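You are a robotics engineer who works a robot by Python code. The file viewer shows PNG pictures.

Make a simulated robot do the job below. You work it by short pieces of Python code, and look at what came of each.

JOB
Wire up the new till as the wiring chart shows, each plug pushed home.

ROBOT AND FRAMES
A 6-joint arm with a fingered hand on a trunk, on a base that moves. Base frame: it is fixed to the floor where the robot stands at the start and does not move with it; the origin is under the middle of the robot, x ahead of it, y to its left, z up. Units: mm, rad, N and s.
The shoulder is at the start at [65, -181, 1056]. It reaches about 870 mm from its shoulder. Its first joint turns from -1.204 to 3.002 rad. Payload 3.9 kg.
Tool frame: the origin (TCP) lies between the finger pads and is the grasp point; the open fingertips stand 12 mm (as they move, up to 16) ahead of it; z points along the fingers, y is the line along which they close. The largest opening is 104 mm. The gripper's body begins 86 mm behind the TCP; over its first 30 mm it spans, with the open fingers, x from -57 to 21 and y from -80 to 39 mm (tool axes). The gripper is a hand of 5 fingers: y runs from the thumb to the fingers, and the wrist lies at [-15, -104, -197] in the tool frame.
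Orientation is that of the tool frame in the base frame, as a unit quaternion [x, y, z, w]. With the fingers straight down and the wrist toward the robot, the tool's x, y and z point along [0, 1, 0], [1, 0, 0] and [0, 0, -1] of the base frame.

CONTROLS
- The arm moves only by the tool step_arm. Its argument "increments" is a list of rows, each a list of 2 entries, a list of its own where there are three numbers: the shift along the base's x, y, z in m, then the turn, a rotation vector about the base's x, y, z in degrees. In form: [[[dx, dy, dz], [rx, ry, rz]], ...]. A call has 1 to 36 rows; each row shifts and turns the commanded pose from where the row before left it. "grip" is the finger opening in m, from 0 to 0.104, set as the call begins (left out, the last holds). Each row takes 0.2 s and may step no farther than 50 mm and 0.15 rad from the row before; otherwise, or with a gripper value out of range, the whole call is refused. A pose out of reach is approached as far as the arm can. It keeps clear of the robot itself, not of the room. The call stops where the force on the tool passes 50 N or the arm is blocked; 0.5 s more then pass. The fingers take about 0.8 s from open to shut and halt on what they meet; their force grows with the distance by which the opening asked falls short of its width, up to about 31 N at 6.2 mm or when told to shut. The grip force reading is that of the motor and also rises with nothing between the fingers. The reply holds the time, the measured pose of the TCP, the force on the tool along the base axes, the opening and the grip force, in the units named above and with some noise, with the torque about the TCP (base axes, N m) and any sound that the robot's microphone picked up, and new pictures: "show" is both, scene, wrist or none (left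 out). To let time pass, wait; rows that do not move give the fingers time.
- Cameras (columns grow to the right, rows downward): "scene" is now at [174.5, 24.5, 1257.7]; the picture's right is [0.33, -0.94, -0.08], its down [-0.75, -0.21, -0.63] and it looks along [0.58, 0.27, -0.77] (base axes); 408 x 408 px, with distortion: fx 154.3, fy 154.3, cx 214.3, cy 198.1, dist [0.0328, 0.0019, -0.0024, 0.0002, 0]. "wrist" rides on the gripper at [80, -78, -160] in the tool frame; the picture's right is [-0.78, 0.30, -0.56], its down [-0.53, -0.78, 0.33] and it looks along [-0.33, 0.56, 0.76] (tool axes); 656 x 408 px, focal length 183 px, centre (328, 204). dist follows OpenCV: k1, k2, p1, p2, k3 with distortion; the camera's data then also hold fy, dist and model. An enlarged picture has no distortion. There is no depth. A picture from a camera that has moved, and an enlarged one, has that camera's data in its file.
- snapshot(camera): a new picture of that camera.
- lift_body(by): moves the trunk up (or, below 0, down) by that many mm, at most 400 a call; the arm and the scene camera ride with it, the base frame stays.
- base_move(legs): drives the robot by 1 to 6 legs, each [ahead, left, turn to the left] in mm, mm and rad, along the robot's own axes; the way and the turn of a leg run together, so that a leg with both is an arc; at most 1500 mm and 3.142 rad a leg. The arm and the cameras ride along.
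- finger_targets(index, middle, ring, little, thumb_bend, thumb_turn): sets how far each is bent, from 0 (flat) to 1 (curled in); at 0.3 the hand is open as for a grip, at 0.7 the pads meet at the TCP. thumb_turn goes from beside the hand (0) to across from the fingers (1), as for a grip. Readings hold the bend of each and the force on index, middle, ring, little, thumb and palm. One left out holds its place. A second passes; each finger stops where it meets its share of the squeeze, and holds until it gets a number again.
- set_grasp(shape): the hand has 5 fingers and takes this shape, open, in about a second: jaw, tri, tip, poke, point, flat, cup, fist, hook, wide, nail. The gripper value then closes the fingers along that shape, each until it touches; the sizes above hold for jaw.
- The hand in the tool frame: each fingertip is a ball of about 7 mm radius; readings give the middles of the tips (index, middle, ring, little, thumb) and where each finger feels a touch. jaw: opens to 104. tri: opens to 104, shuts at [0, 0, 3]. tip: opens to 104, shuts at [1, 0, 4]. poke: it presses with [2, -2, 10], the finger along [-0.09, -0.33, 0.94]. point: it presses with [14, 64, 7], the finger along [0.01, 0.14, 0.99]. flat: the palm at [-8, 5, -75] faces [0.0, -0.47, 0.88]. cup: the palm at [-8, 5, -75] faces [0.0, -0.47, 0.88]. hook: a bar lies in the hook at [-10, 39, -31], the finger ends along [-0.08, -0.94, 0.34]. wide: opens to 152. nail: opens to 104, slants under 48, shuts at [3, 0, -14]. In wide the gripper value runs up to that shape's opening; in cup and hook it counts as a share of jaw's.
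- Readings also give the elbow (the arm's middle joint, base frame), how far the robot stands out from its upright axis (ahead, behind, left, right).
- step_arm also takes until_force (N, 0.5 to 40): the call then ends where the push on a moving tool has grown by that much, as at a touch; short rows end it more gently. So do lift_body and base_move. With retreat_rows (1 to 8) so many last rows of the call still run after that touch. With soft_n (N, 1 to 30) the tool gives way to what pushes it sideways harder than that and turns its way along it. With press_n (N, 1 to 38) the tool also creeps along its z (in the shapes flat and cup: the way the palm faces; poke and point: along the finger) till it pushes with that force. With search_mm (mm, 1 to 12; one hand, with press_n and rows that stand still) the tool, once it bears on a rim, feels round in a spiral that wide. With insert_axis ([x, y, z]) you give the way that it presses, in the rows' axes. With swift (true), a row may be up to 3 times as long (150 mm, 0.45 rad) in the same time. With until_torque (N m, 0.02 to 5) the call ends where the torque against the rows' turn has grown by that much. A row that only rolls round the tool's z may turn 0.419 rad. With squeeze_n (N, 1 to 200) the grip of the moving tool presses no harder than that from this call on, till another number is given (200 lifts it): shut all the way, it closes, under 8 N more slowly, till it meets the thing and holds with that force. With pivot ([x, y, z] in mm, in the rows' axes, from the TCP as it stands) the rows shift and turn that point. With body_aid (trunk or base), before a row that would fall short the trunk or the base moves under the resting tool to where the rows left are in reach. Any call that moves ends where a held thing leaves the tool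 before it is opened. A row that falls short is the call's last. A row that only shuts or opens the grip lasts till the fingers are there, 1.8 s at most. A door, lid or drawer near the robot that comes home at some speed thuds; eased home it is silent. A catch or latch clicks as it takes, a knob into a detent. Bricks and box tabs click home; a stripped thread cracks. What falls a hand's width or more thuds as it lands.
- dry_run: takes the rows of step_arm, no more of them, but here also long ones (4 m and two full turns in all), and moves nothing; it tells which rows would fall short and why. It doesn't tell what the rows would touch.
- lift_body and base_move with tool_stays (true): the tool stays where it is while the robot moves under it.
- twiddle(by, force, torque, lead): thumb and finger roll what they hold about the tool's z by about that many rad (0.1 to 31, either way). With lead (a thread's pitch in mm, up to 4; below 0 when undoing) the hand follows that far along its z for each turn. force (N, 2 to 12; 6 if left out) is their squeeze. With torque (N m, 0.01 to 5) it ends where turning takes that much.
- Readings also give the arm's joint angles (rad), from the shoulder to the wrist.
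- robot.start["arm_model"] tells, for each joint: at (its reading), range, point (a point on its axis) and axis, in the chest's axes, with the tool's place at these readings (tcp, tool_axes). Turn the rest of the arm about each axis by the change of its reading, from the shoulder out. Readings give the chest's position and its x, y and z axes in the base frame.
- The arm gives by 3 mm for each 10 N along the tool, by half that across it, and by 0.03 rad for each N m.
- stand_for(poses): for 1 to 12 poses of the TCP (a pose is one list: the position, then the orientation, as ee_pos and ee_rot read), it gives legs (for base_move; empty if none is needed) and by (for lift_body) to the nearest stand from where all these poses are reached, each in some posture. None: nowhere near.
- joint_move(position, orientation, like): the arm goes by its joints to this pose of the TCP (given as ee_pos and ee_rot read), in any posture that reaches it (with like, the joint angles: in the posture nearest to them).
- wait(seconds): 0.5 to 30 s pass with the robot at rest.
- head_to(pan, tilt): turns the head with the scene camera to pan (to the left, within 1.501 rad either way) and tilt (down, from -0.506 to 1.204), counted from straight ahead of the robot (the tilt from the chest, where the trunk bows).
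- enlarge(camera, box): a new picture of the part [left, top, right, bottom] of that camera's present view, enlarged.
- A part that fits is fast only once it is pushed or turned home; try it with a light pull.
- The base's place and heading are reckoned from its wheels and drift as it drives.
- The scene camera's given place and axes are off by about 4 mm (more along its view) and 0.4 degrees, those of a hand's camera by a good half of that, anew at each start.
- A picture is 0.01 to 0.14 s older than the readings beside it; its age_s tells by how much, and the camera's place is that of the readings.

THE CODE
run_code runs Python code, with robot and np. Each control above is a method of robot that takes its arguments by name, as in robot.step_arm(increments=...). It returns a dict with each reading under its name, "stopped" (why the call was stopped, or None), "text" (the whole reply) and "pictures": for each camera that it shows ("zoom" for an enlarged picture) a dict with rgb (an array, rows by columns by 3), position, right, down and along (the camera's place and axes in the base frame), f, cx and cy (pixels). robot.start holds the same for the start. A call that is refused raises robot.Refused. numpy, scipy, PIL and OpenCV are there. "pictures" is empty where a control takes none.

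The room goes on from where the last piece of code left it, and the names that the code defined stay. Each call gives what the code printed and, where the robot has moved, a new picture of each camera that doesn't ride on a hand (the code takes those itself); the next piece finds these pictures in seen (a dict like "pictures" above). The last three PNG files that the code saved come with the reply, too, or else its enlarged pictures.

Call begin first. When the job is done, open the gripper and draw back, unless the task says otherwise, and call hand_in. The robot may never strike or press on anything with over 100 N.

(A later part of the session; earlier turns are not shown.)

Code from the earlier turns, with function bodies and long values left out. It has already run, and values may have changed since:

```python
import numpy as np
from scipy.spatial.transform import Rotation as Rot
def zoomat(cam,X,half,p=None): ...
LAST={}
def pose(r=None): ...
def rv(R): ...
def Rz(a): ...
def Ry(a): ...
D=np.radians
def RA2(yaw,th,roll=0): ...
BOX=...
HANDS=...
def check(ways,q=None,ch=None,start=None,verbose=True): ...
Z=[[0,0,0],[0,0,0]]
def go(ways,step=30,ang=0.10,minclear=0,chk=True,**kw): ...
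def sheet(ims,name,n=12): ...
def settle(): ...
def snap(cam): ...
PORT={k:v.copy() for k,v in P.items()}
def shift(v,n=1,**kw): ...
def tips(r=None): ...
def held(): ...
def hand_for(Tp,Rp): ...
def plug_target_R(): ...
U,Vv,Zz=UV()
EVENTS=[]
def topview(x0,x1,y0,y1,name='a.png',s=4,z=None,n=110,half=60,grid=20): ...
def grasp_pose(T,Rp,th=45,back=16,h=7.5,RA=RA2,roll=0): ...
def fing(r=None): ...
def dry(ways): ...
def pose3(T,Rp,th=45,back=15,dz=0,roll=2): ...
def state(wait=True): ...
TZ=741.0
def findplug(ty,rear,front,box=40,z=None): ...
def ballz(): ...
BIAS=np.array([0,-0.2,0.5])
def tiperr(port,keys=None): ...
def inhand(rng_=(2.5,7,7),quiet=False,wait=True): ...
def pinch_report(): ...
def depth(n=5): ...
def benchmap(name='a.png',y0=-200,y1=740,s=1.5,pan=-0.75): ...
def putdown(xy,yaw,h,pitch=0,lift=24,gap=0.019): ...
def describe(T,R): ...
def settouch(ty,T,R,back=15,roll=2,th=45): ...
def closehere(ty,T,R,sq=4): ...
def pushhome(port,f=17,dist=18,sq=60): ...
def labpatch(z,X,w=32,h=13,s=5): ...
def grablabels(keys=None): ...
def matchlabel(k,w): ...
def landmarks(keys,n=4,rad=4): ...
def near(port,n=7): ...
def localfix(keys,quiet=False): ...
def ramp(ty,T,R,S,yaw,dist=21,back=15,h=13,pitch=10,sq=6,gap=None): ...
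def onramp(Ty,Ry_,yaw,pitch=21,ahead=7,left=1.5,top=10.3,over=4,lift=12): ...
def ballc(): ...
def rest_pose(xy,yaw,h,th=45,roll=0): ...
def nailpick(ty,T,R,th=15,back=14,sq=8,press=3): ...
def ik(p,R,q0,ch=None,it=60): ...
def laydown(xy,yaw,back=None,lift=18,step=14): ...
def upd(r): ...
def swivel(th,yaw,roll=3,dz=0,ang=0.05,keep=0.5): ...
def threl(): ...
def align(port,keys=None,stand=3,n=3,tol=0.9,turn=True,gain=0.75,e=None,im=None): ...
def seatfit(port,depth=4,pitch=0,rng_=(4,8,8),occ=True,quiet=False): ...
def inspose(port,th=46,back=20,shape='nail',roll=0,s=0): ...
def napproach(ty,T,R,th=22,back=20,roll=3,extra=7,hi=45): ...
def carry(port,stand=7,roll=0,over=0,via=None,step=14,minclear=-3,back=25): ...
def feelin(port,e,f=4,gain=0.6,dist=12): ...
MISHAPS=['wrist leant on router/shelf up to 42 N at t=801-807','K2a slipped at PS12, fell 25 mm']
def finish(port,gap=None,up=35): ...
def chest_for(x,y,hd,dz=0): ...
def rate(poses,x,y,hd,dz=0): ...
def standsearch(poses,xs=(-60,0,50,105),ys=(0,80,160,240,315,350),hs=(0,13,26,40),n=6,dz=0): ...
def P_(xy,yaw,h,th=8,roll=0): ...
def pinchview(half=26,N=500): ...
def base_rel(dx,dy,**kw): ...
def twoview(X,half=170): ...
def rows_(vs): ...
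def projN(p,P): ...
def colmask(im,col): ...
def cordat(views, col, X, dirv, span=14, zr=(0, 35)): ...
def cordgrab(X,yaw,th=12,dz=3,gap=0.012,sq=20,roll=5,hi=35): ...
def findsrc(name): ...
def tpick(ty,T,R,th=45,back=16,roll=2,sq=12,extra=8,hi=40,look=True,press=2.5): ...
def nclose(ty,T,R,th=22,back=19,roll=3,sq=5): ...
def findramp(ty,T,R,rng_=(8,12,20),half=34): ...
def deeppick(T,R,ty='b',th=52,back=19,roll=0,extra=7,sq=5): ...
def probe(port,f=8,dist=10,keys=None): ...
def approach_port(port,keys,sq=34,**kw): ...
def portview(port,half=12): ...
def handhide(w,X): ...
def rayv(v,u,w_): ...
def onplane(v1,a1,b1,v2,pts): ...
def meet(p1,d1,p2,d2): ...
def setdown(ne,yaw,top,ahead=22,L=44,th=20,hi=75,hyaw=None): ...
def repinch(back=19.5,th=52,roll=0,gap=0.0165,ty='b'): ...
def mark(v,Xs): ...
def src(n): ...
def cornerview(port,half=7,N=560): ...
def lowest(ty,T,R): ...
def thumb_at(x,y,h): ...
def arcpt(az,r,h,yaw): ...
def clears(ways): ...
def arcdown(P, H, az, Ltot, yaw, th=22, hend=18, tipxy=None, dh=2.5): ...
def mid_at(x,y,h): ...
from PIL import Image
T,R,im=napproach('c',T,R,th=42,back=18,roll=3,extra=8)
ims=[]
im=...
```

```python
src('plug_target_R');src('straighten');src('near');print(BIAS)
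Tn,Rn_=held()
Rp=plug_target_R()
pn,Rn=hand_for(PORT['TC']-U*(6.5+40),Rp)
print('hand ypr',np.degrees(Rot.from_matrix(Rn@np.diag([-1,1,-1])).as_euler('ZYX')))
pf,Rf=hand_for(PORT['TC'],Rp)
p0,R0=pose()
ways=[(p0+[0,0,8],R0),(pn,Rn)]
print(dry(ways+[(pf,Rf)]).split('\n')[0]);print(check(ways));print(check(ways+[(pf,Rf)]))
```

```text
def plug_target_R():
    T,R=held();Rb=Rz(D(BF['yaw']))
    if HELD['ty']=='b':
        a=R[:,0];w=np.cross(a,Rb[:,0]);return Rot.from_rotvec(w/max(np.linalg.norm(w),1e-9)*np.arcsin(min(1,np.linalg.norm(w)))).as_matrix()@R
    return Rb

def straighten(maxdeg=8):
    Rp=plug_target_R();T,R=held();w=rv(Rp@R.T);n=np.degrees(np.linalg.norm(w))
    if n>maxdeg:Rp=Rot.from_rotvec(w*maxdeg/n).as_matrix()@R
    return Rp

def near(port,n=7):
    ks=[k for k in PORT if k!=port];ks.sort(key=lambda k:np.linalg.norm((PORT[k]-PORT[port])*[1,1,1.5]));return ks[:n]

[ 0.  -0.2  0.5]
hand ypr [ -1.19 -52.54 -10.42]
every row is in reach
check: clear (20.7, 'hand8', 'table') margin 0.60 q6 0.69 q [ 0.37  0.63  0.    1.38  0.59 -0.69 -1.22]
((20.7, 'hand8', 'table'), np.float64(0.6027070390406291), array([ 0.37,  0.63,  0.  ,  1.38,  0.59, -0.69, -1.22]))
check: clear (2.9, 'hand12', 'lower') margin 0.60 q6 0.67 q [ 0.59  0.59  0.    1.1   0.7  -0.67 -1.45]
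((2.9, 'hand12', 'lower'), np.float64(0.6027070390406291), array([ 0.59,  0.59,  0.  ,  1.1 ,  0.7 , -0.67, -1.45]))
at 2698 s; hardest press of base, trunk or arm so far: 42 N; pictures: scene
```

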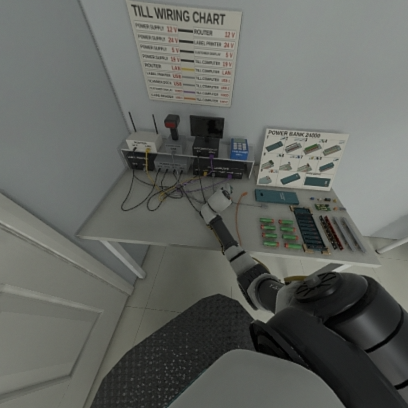

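```python
Rm_=Rot.from_rotvec(rv(Rn@R0.T)*0.5).as_matrix()@R0
pm=(p0+pn)/2
ims=[]
go([(p0+[0,0,6],R0),(pm,Rm_)],step=10,ang=0.08,until_force=3);_=state();fing()
im,V=inhand(rng_=(2.5,6,8));ims.append(im);print(threl())
if abs(tips()[0][1]-tips()[1][1])>18:
    go([(pn,Rn)],step=10,ang=0.08,until_force=3);_=state();fing()
    im,V=inhand(rng_=(2.5,6,8));ims.append(im);print(threl())
sheet(ims+[pinchview(60)],'a.png')
```

```text
t 2701.6 gap 3.2 gf 5.7 ff [5.3, 0.0, 0.0, 0.1, 5.4, 0.1] tips [[4.0, 8.3, -12.5], [3.2, -14.3, -14.2]] touch [5.0, 2.7, -7.8] [4.0, -8.3, -6.7]
in hand: score 0.89 pinch [-21.29   0.22   7.68] ypr [-27.36  -1.23   5.42] moved [-0.2  0.3 -3.  -1.8 -1.4]
46.99661305093585
t 2705.6 gap 3.4 gf 5.3 ff [5.2, 0.0, 0.1, 0.0, 5.2, 0.0] tips [[3.6, 7.6, -12.7], [3.2, -14.3, -14.2]] touch [6.6, 3.5, -6.8] [4.9, -8.9, -5.4]
in hand: score 0.96 pinch [-20.17   0.41   8.61] ypr [-5.52 -9.24  1.07] moved [-0.5  1.4 -1.9 -2.9 -0.3]
43.30566950946873
at 2706 s; hardest press of base, trunk or arm so far: 42 N; pictures: scene, a.png
```

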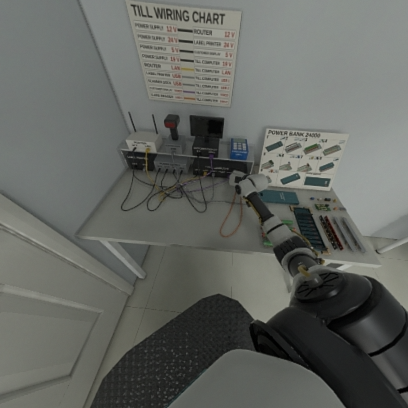

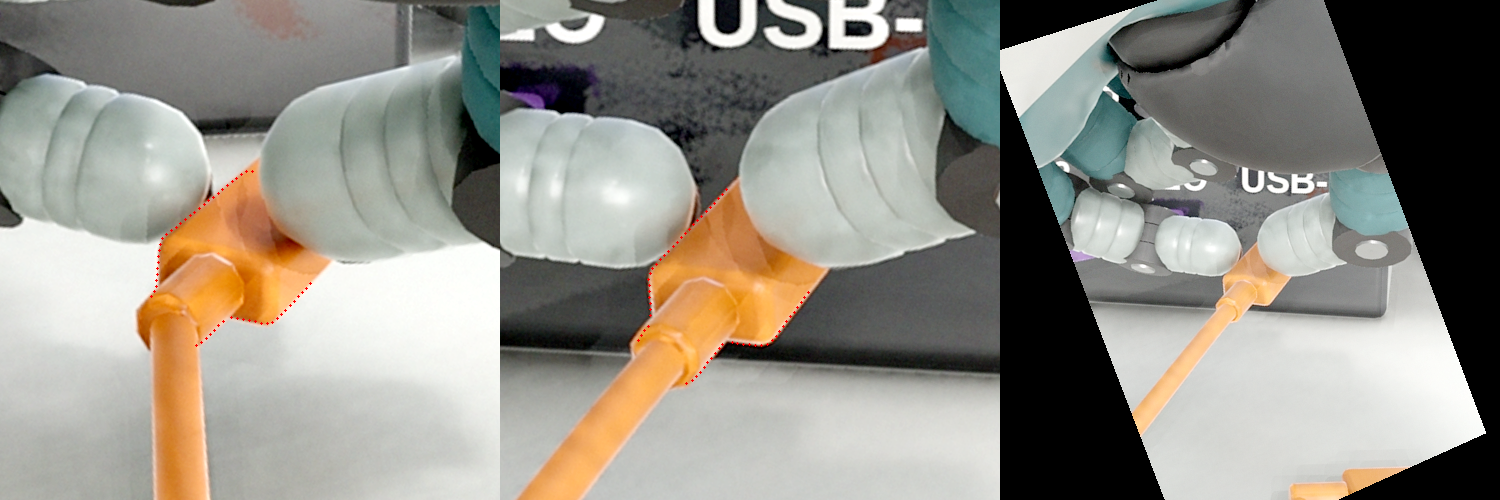

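```python
carry('TC',stand=9,step=6,minclear=0)
im,e=tiperr('TC',keys=['TV','TU2','TU1','CR','DV','TLAN'])
print(threl());sheet([im,pinchview(40)],'a.png');src('localfix');src('portview');src('cornerview')
```

```text
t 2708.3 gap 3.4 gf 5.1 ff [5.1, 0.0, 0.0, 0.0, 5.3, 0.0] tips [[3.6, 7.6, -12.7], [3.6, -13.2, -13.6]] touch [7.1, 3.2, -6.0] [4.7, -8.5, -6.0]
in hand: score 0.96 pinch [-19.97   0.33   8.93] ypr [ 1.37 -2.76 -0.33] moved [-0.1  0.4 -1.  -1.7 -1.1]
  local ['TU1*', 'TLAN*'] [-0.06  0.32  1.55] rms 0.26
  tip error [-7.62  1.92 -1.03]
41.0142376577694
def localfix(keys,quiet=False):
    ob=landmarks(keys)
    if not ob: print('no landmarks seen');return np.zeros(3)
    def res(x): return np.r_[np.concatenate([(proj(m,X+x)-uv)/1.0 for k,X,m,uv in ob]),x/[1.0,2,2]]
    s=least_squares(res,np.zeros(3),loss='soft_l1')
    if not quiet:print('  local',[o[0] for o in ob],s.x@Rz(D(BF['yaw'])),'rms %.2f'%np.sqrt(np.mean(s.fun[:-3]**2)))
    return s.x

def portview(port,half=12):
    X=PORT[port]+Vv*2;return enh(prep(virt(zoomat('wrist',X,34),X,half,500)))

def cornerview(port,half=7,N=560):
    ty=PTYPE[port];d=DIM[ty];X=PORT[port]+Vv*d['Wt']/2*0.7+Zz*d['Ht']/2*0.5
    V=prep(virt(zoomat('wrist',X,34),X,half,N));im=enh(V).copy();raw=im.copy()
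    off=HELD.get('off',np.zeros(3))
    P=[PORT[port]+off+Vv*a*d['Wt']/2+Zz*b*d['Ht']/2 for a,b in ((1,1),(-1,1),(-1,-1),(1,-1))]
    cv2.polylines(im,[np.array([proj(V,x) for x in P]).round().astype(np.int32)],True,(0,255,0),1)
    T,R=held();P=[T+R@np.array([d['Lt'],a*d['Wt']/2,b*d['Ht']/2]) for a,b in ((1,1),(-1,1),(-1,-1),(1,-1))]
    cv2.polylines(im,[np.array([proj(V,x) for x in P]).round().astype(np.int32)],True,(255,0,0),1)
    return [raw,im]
at 2709 s; hardest press of base, trunk or arm so far: 42 N; pictures: scene, a.png
```

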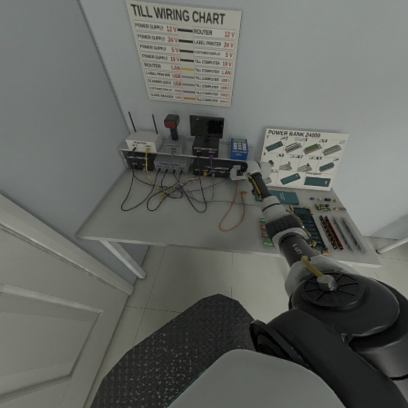

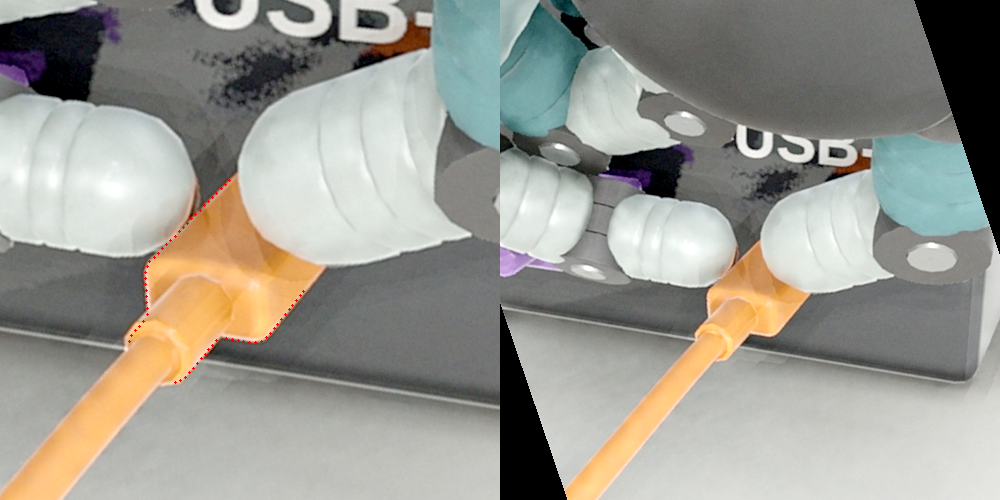

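```python
K=['TV','TU2','TU1','CR','DV','TLAN']
im,e=align('TC',keys=K,stand=2.5,n=2,e=e,im=im,gain=0.9,turn=False);fing()
im2,e=feelin('TC',e,f=2.5,gain=0.7,dist=9);fing()
sheet([im,im2,pinchview(40)],'a.png')
```

```text
in hand: score 0.97 pinch [-20.52   0.24   9.08] ypr [ 1.24 -3.99 -0.19] moved [ 0.2 -0.1 -0.8 -0.5  0.7]
  local ['TU1*', 'TLAN*'] [ 0.16 -0.53 -0.  ] rms 0.27
  tip error [-1.92  0.2  -0.31]
t 2710.3 gap 3.4 gf 6.0 ff [5.4, 0.1, 0.1, 0.1, 5.3, 0.1] tips [[3.6, 7.6, -12.7], [3.6, -13.2, -13.6]] touch [4.8, 2.7, -7.4] [5.3, -8.5, -6.4]
  >> 2713.8 stopped in row 9: the force on the tool changed by as much as was asked; the commanded pos {}
  moved [4.58 1.57 1.16] -> depth by hand 2.7 force [-1.8  -0.08 -0.32] base [-0.1   0.16  0.03]
in hand: score 0.99 pinch [-21.15   0.07  10.29] ypr [ 1.74 -4.35 -1.24] moved [ 0.3  0.2 -0.4  0.3 -0.3]
  local ['TU1*', 'TLAN*', 'DV*'] [0.87 0.7  0.03] rms 0.25
  tip error [ 2.88 -0.11  0.75]
t 2714.9 gap 2.7 gf 6.2 ff [7.4, 0.0, 0.0, 0.1, 7.0, 0.1] tips [[3.8, 7.0, -13.7], [3.2, -13.3, -14.8]] touch [3.8, 2.8, -5.9] [5.1, -9.6, -6.6]
at 2715 s; hardest press of base, trunk or arm so far: 42 N; pictures: scene, a.png
```

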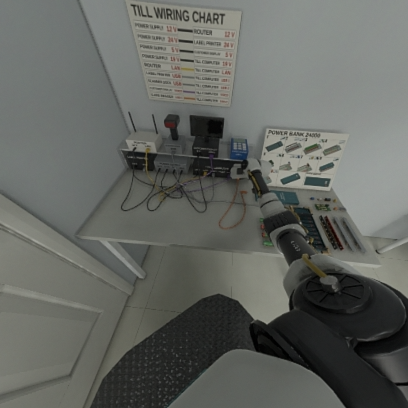

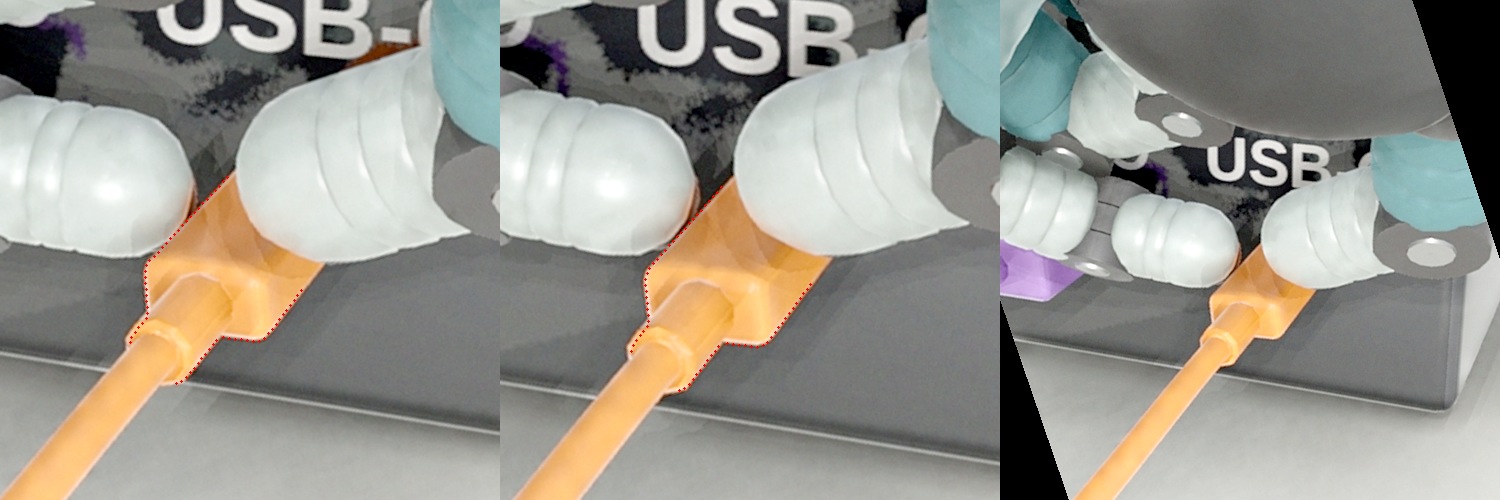

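```python
n0=len(EVENTS)
im,e=probe('TC',f=5,dist=6,keys=K);print(EVENTS[n0:])
sheet([im,pinchview(40)],'a.png')
```

```text
>> 2716.5 stopped in row 6: the held thing left the tool; the commanded pose is now the measured one {}
moved [ 2.84 -2.59  1.26] [-0.11 -0.46  0.06]
in hand: score 0.11 pinch [-29.11   1.59  11.56] ypr [-1.87  3.67  1.93] moved [ 2.9 -0.6  8.2 -2.5  1.6]
in hand: score 0.09 pinch [-31.99   0.89  13.  ] ypr [2.77 0.06 1.1 ] moved [ 0.7 -0.4 -3.7  5.9  0.1]
  local ['TU2', 'TU1*', 'DV*', 'TLAN*'] [ 0.2  -0.59  1.15] rms 0.30
  tip error [15.44 -1.11 -4.03]
t 2717.6 gap 0.4 gf 12.3 ff [0.0, 0.0, 0.0, 0.0, 0.0, 0.0] tips [[5.0, 1.8, -14.4], [3.6, -8.0, -15.6]] touch None None
[(2716.5, 'stopped in row 6: the held thing left the tool; the commanded pose is now the measured one', {})]
at 2718 s; hardest press of base, trunk or arm so far: 42 N; pictures: scene, a.png
```

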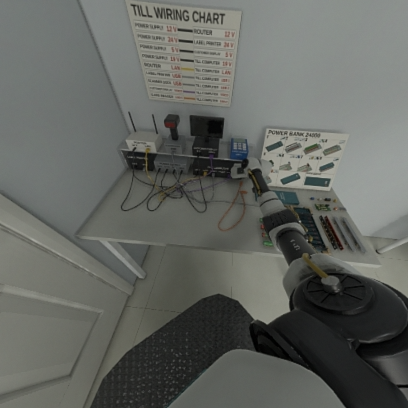

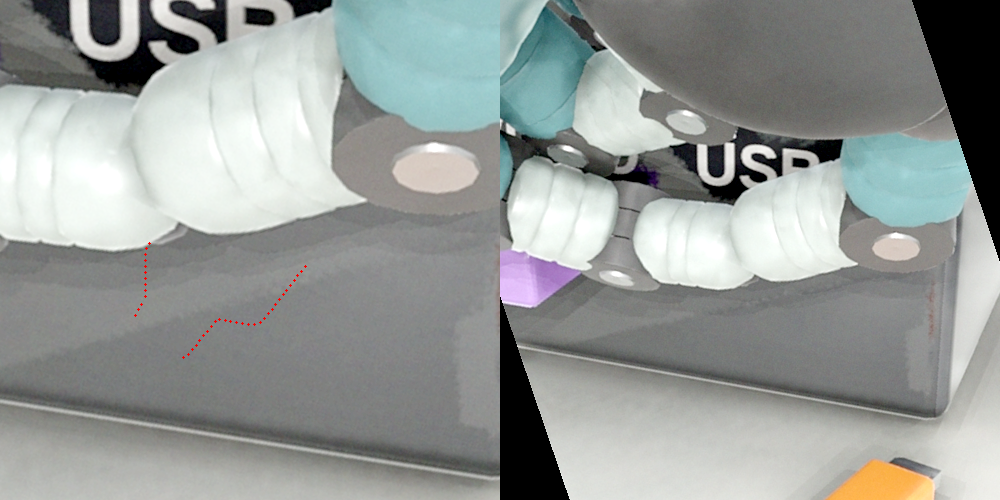

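```python
MISHAPS.append('t=2716 orange plug slipped from the nails at the TC port and fell 3 cm onto the bench')
upd(robot.step_arm(increments=[Z],grip=0.02))
shift(-U*25+Zz*15,4)
go([P_((775,40),0,70,th=40,roll=3)],step=15);settle();_=state()
ps=topview(640,870,-80,140,'a.png',s=4)
Image.fromarray(LAST['w']['rgb']).resize((1312,816)).save('b.png') if 'w' in LAST else None
```

```text
at 2722 s; hardest press of base, trunk or arm so far: 42 N; pictures: scene, a.png, b.png
```

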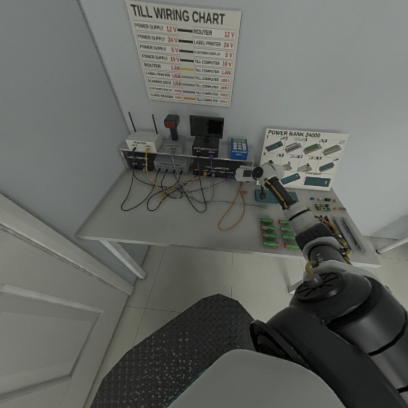

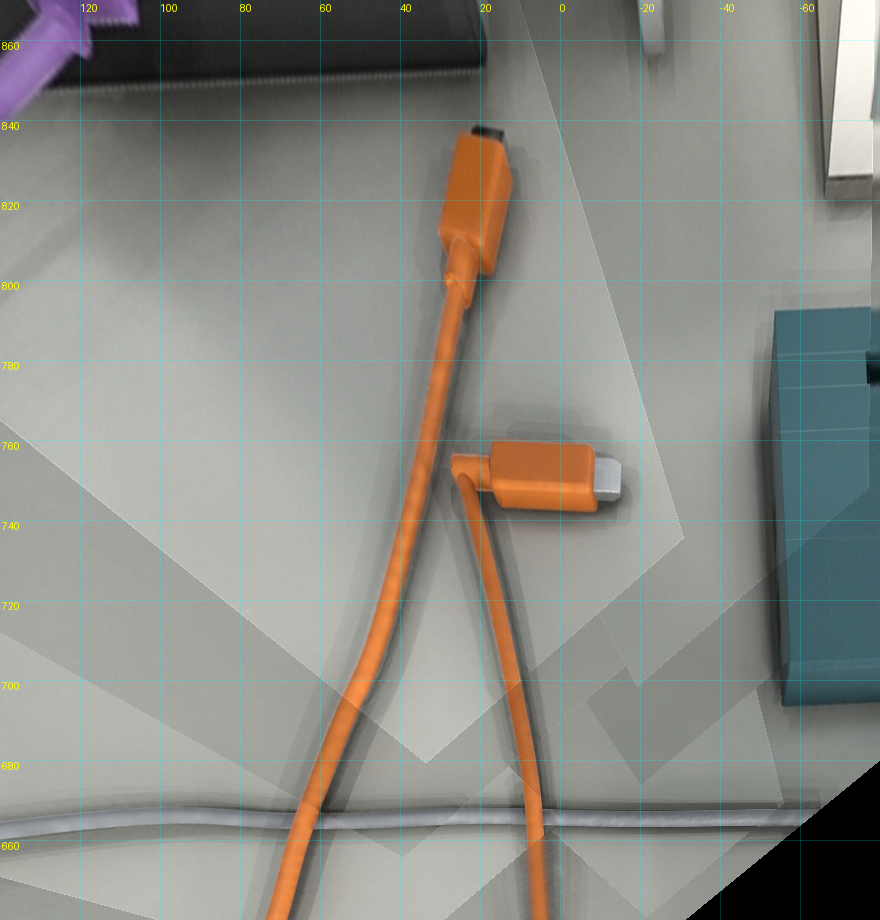

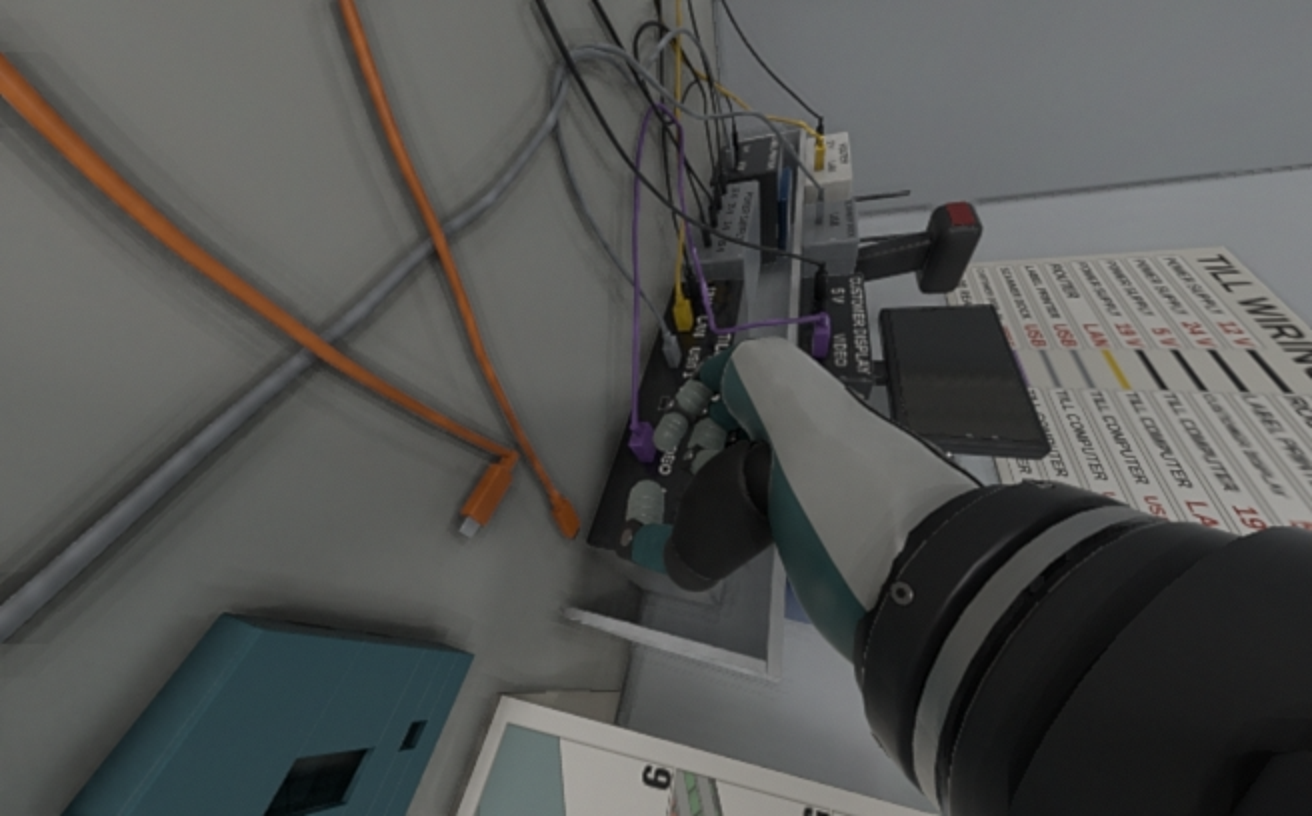

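```python
Tb,Rb,imb=findplug('c',(752,17),(751,-9))
T,R,ima=findplug('c',(806,23),(831,19))
describe(T,R);describe(Tb,Rb)
sheet([ima,imb],'a.png')
q0=np.array(LAST['joint angles'])
for th in (22,28,34,40):
    pg,Rg=grasp_pose(T,R,th,15,7.5,RA2,3);print(th);clears([(pg+[-8,0,40],Rg),(pg,Rg)])
print(BOX)
```

```text
plug [753.12  -7.98 744.32] yaw -93.3 [-0.98  2.45 -0.32 -0.01 -0.01 -0.02]
plug [835.73  20.01 744.06] yaw -11.1 [ 4.28  2.45 -0.11 -0.01  0.02 -0.04]
plug [835.73  20.01 744.06] ypr [-11.11   0.96  -0.37] axis height front/mid/rear [3.1, 3.3, 3.5]
plug [753.12  -7.98 744.32] ypr [-93.27  -0.42  -0.5 ] axis height front/mid/rear [3.3, 3.2, 3.1]
22
Traceback (most recent call last):
  File "code418", line 7, in <module>
    pg,Rg=grasp_pose(T,R,th,15,7.5,RA2,3);print(th);clears([(pg+[-8,0,40],Rg),(pg,Rg)])
                                                    ~~~~~~^^^^^^^^^^^^^^^^^^^^^^^^^^^^^
  File "code354", line 3, in clears
    c=check(ways,verbose=False);q=c[2];S,N=spheres(q,None);P=toB(S[:,:3]);out={}
                                  ~^^^
TypeError: 'NoneType' object is not subscriptable
at 2722 s; hardest press of base, trunk or arm so far: 42 N; pictures: a.png
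```

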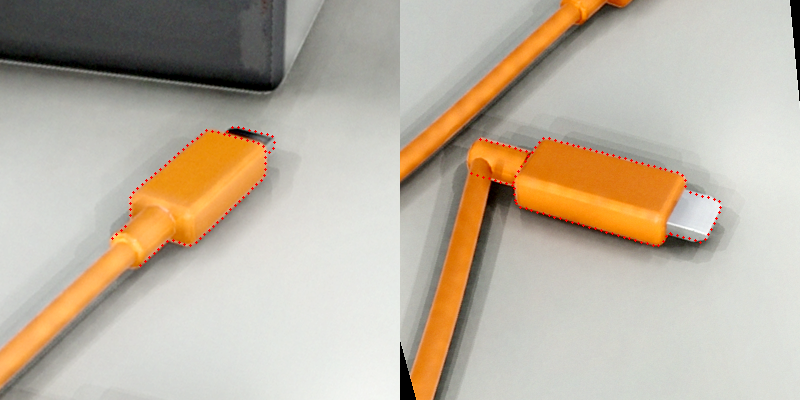

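```python
for th in (30,34,38,42):
    pg,Rg=grasp_pose(T,R,th,15,7.5,RA2,3);print(th,dry([(pg+[-8,0,40],Rg),(pg,Rg)]).split('\n')[0][:80]);c=check([(pg+[-8,0,40],Rg),(pg,Rg)])
    if c: clears([(pg+[-8,0,40],Rg),(pg,Rg)])
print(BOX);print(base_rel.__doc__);src('base_to');src('base_rel')
```

```text
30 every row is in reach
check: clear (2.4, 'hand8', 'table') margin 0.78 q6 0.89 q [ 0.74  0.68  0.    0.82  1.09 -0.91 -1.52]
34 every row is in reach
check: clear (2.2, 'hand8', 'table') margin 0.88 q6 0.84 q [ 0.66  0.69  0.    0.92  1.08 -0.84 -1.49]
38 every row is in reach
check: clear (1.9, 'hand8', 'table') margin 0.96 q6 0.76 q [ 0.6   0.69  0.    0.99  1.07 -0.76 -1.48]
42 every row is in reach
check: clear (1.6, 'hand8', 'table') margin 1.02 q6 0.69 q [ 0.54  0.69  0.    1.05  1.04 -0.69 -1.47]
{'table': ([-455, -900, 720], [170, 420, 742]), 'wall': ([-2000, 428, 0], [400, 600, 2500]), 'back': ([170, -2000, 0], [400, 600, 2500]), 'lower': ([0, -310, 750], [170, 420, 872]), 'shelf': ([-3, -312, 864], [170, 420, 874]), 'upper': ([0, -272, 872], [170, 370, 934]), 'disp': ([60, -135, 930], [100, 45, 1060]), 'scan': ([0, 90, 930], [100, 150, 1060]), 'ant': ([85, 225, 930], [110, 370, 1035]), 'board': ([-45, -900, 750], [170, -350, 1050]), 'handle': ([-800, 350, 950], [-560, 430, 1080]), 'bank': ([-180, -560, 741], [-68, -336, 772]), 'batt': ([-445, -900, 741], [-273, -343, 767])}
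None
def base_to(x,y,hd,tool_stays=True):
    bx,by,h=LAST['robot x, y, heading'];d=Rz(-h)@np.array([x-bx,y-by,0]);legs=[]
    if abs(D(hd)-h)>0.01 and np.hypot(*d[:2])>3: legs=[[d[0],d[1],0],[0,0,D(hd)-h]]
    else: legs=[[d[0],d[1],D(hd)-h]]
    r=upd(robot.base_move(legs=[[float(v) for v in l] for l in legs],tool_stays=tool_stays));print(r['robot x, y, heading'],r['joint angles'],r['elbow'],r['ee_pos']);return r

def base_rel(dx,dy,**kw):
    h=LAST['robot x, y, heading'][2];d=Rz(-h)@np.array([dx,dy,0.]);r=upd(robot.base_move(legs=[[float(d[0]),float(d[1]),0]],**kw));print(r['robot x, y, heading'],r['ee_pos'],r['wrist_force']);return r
at 2722 s; hardest press of base, trunk or arm so far: 42 N; pictures: scene
```

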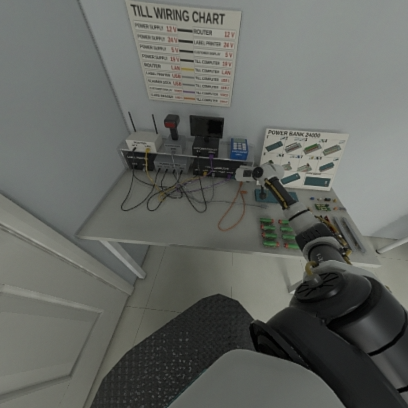

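```python
pg,Rg=grasp_pose(T,R,32,14,7.5,RA2,3);print(clears([(pg+[-8,0,40],Rg),(pg,Rg)]))
T,R,im=napproach('c',T,R,th=32,back=14,roll=3,extra=8)
sheet([im,pinchview(50)],'a.png');print(ballz())
```

```text
{'table': (2.3, 'hand8'), 'lower': (6.2, 'hand11'), 'shelf': (30.8, 'hand6'), 'upper': (39.2, 'hand6'), 'board': (21.7, 'hand2'), 'bank': (4.8, 'hand7')}
check: clear (0.3, 'hand8', 'table') margin 0.82 q6 0.87 q [ 0.71  0.68  0.    0.85  1.09 -0.87 -1.52]
refit [ 0.32  1.81 -0.14 -0.    0.   -0.  ]
plug [836.39  21.72 743.89] ypr [-11.14   1.    -0.58] axis height front/mid/rear [2.9, 3.2, 3.3]
[23.6, 23.8]
at 2725 s; hardest press of base, trunk or arm so far: 42 N; pictures: scene, a.png
```

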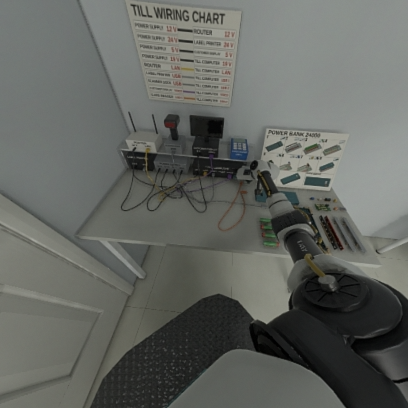

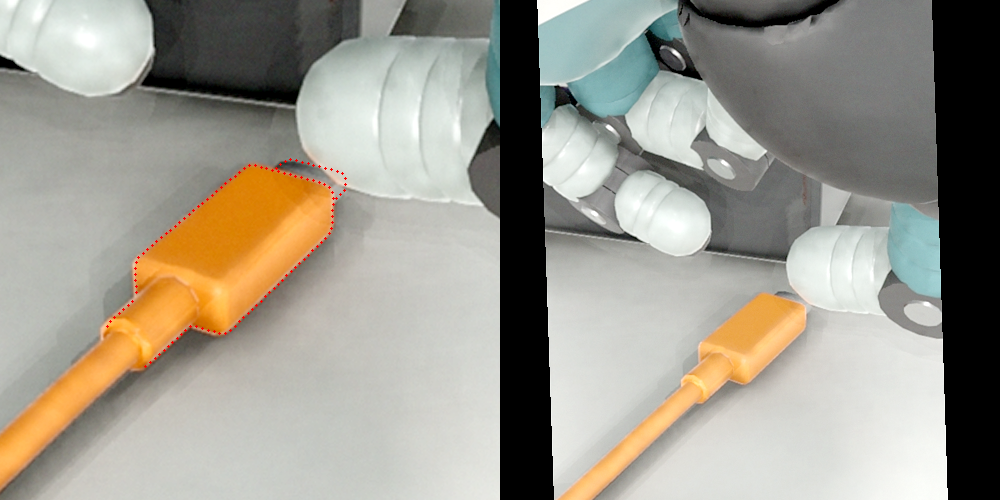

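```python
print(HANDS)
for yy in (4,9,20,30):
  for yaw in (0,10,-10):
    Rp=Rz(D(yaw))@Ry(D(12.5));Tp=np.array([759,yy,TZ+3.6])+Rz(D(yaw))[:,0]*29
    pg,Rg=pose3(Tp,Rp,th=47,back=17,roll=3)
    print(yy,yaw,clears([(pg+[0,0,60],Rg),(pg,Rg)]))
```

```text
[((80, -78, -160), 32), ((0, -40, -110), 30), ((-35, -40, -110), 25), ((0, -10, -95), 24), ((-36, -10, -95), 22), ((3, 25, -75), 20), ((-38, 22, -75), 20), ((0, -50, -55), 18), ((0, -45, -25), 12), ((-15, -70, -150), 42), ((3, 42, -40), 12), ((-42, 25, -42), 4.5), ((-25, 28, -36), 12), ((-9, 30, -32), 12)]
4 0 {'table': (16.0, 'hand8'), 'board': (53.9, 'hand8'), 'bank': (-7.1, 'hand8'), 'batt': (38.3, 'cam')}
4 10 {'table': (16.0, 'hand8'), 'board': (46.1, 'hand8'), 'bank': (-7.5, 'hand8'), 'batt': (44.2, 'cam')}
4 -10 {'table': (16.0, 'hand8'), 'bank': (-5.5, 'hand8'), 'batt': (36.8, 'cam')}
9 0 {'table': (16.0, 'hand8'), 'board': (55.3, 'hand8'), 'bank': (-2.2, 'hand8'), 'batt': (38.4, 'cam')}
9 10 {'table': (16.0, 'hand8'), 'board': (47.7, 'hand8'), 'bank': (-2.5, 'hand8'), 'batt': (44.3, 'cam')}
9 -10 {'table': (16.0, 'hand8'), 'bank': (-0.5, 'hand8'), 'batt': (37.7, 'cam')}
20 0 {'table': (16.0, 'hand8'), 'board': (59.5, 'hand8'), 'bank': (8.8, 'hand8'), 'batt': (38.5, 'cam')}
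20 10 {'table': (16.0, 'hand8'), 'board': (52.4, 'hand8'), 'bank': (7.6, 'hand7'), 'batt': (44.5, 'cam')}
20 -10 {'table': (16.0, 'hand8'), 'bank': (10.5, 'hand8'), 'batt': (41.0, 'cam')}
30 0 {'table': (16.0, 'hand8'), 'bank': (16.0, 'hand7'), 'batt': (39.3, 'cam')}
30 10 {'table': (16.0, 'hand8'), 'board': (57.9, 'hand8'), 'bank': (13.6, 'hand7'), 'batt': (44.7, 'cam')}
30 -10 {'table': (16.0, 'hand8'), 'bank': (19.7, 'hand7'), 'batt': (45.3, 'cam')}
at 2725 s; hardest press of base, trunk or arm so far: 42 N; pictures: none, as the robot has not moved
```

```python
shift([-25,0,30],3)
go([P_((740,150),10,130,th=35,roll=3)],step=25);settle();_=state()
ps=topview(560,860,-140,330,'a.png',s=2.2)
Image.fromarray(LAST['w']['rgb']).resize((1312,816)).save('b.png')
```

```text
at 2729 s; hardest press of base, trunk or arm so far: 42 N; pictures: scene, a.png, b.png
```

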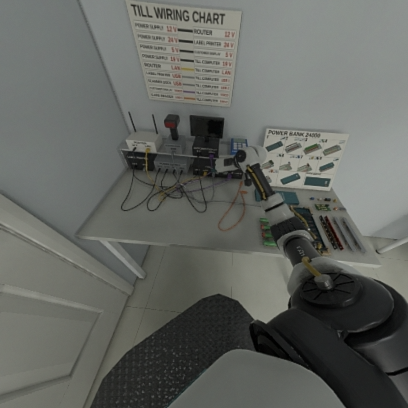

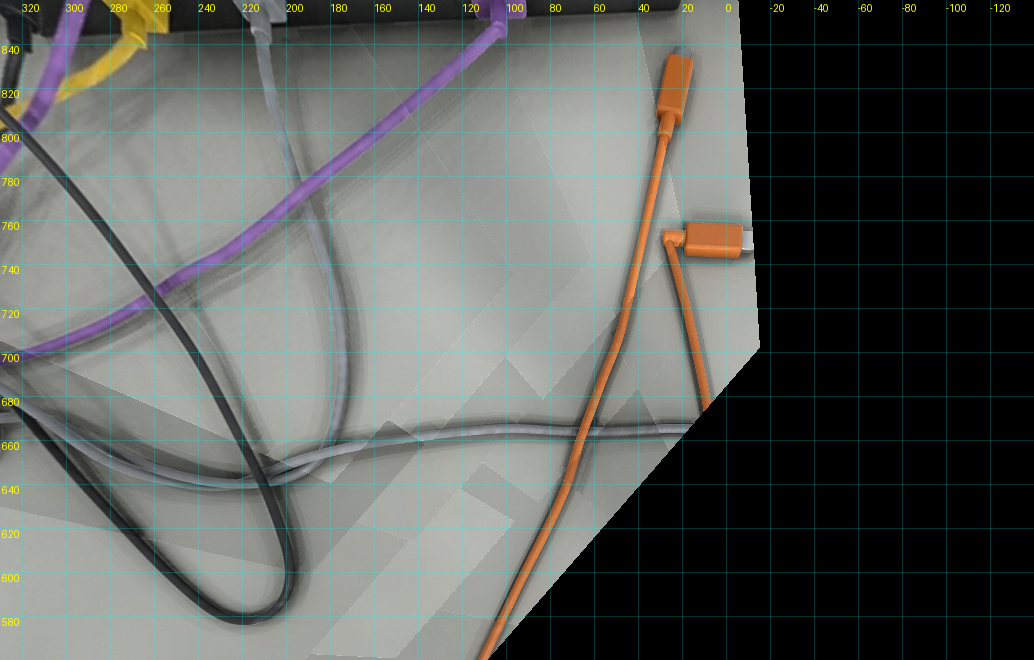

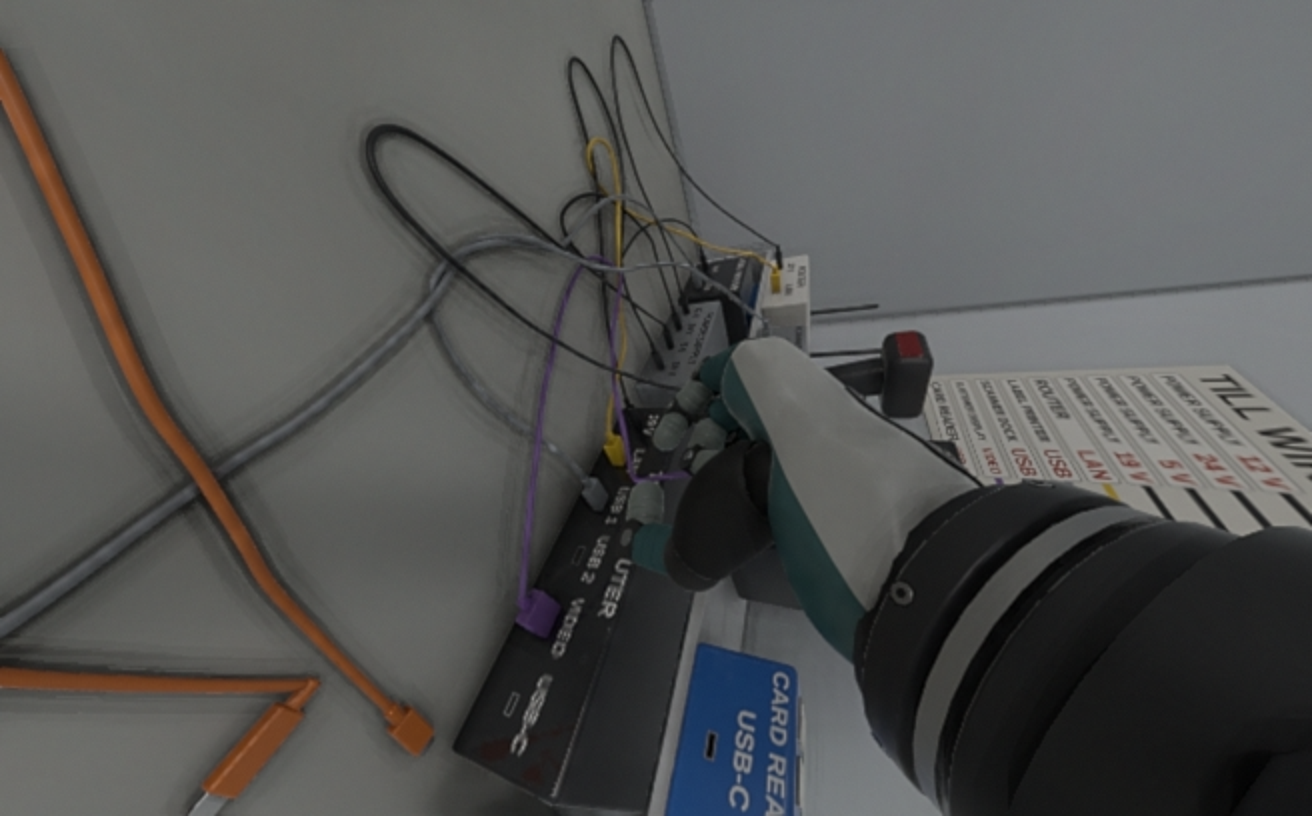

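```python
src('cordat');src('standsearch')
for yaw in (-90,-75,-60,90,70):
  for th in (12,25):
    ways=[P_((664,100),yaw,60,th=th,roll=5),P_((664,100),yaw,7.5,th=th,roll=5),P_((675,160),yaw,60,th=th,roll=5),P_((690,150),yaw,170,th=th,roll=5),P_((710,120),yaw,240,th=th,roll=5),P_((620,130),yaw,170,th=th,roll=5),P_((540,130),yaw,40,th=th,roll=5)]
    out=[]
    for k in range(2,len(ways)+1):
        c=check(ways[:k],verbose=False)
        out.append(None if c is None else round(float(c[1]),2))
    print(yaw,th,out)
```

```text
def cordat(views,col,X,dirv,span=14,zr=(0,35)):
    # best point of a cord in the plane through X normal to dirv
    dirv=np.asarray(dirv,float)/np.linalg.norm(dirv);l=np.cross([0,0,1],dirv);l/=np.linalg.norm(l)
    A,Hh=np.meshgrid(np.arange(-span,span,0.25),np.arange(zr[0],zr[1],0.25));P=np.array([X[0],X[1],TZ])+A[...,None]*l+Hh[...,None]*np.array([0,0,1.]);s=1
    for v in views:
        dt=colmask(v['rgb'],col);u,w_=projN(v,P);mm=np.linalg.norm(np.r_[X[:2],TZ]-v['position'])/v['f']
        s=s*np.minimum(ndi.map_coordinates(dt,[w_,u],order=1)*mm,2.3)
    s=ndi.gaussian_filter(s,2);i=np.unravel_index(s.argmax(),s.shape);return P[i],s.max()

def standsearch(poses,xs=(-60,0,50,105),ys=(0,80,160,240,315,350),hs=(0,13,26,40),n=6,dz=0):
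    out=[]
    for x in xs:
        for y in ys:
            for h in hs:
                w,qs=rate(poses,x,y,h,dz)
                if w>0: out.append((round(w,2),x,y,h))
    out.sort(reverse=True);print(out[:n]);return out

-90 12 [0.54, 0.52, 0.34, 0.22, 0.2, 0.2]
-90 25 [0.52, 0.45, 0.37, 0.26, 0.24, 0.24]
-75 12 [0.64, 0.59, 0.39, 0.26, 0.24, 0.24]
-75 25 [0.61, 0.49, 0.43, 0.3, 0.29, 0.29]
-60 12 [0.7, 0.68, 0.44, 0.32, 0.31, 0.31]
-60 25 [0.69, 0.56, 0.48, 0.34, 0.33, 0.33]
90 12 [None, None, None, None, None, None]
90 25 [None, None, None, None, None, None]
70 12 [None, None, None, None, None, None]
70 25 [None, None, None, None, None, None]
at 2729 s; hardest press of base, trunk or arm so far: 42 N; pictures: none, as the robot has not moved
```

```python
upd(robot.step_arm(increments=[Z],grip=0.014))
go([P_((690,120),-35,110,th=25,roll=5),P_((664,105),-78,60,th=20,roll=5)],step=25,minclear=3);settle();_=state()
ps=topview(600,760,-60,200,'a.png',s=4)
Image.fromarray(LAST['w']['rgb']).resize((1312,816)).save('b.png')
```

```text
at 2735 s; hardest press of base, trunk or arm so far: 42 N; pictures: scene, a.png, b.png
```

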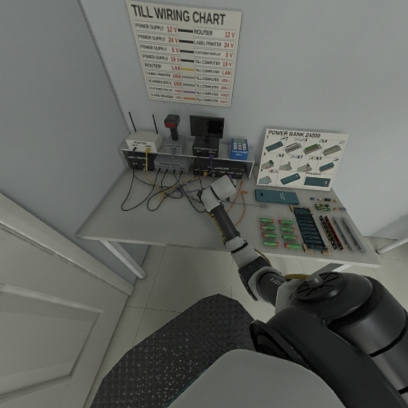

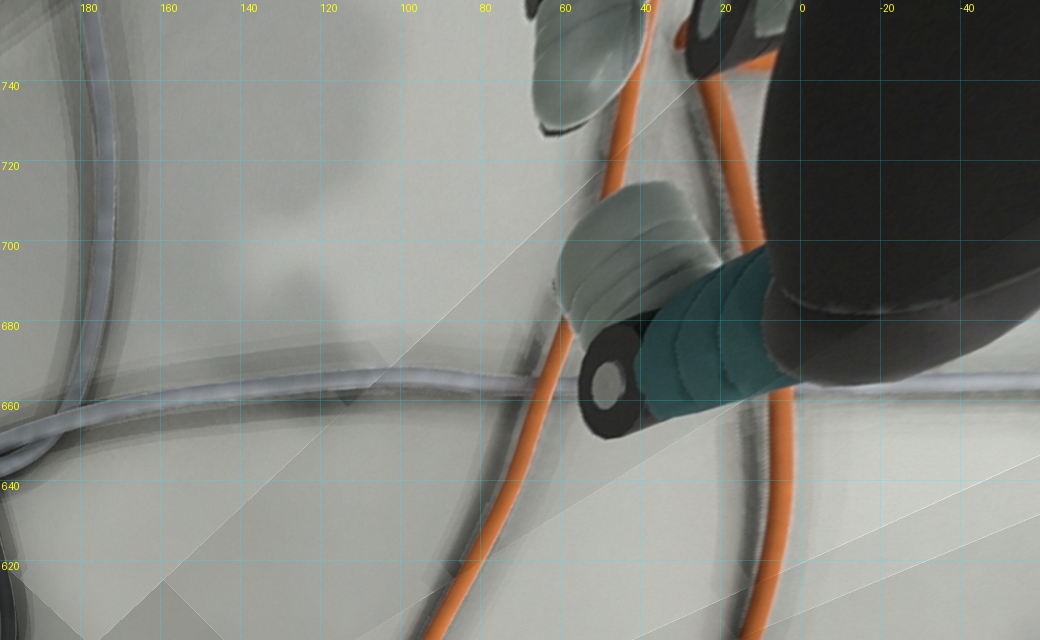

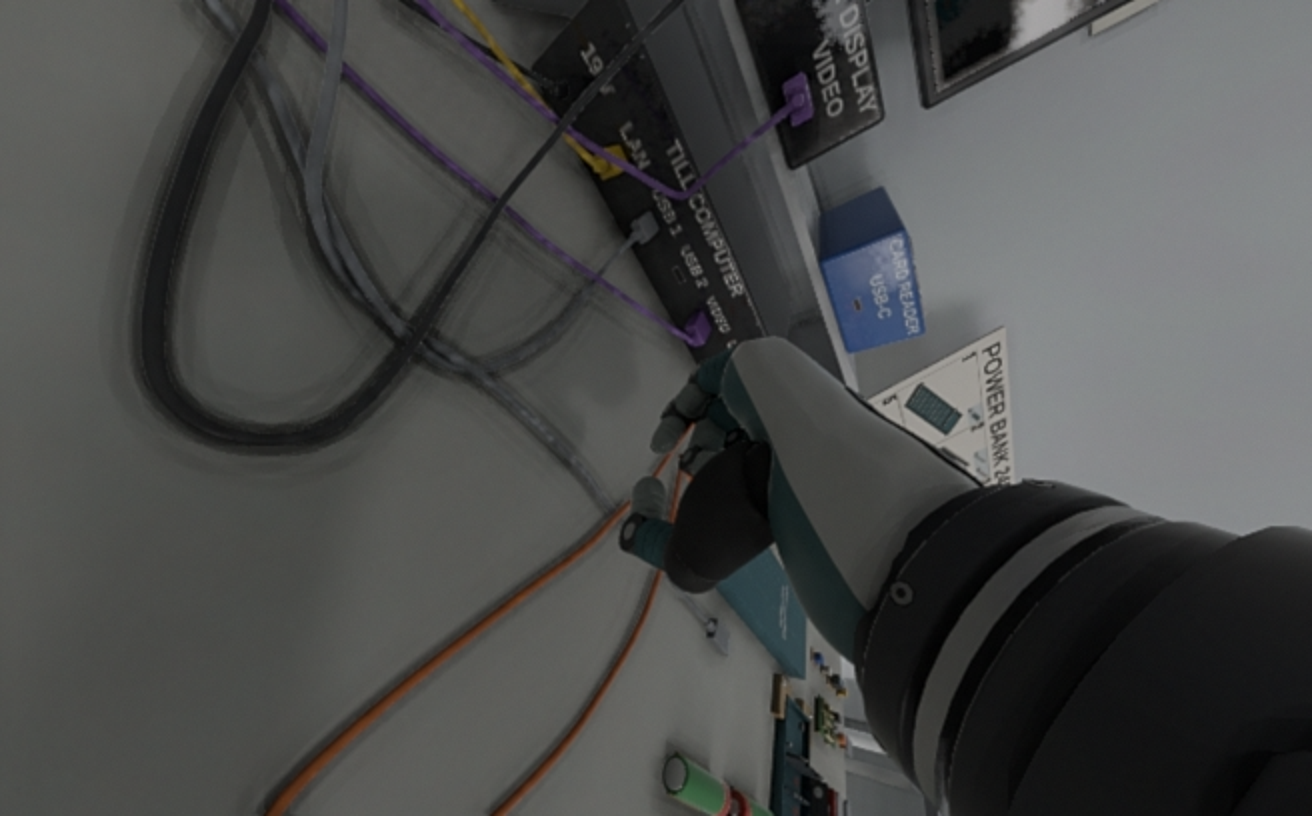

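```python
im=cordgrab(np.array([666,103,TZ+2]),-80,th=15,gap=0.014,sq=20)
sheet([im],'a.png')
```

```text
>> 2739.7 stopped in row 7: the force on the tool changed by as much as was asked; the commanded pos {}
t 2744.7 gap 0.1 gf 8.7 ff [0.0, 0.1, 0.0, 0.0, 0.0, 0.0] tips [[4.1, 3.0, -13.0], [1.6, -11.5, -14.8]] touch None None
at 2745 s; hardest press of base, trunk or arm so far: 42 N; pictures: scene, a.png
```

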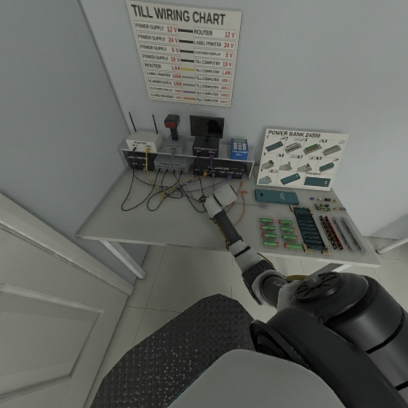

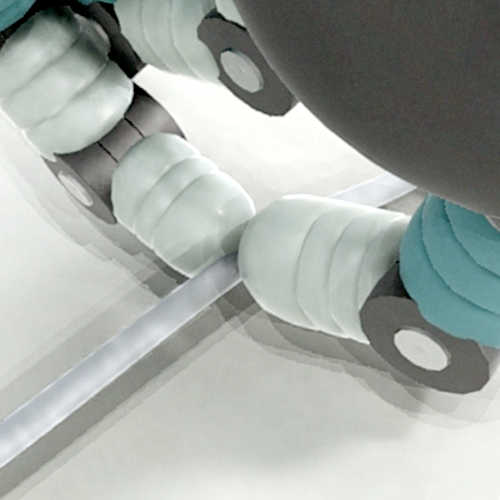

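```python
go([P_((668,115),-80,22,th=15,roll=5),P_((672,160),-80,55,th=20,roll=5),P_((675,165),-80,105,th=25,roll=5)],step=8,minclear=0,until_force=2.5);_=state();fing();print(LAST['wrist_force'])
Image.fromarray(LAST['w']['rgb']).resize((1312,816)).save('b.png')
S=snap('scene');z=zoomat('scene',[680,60,760],40,S);Image.fromarray(z['rgb']).resize((800,800)).save('a.png')
```

```text
t 2750.6 gap 0.1 gf 9.0 ff [0.0, 0.1, 0.0, 0.0, 0.0, 0.1] tips [[4.1, 3.0, -13.0], [1.6, -11.5, -14.8]] touch None None
[0.0, -0.3, 0.1]
at 2751 s; hardest press of base, trunk or arm so far: 42 N; pictures: scene, b.png, a.png
```

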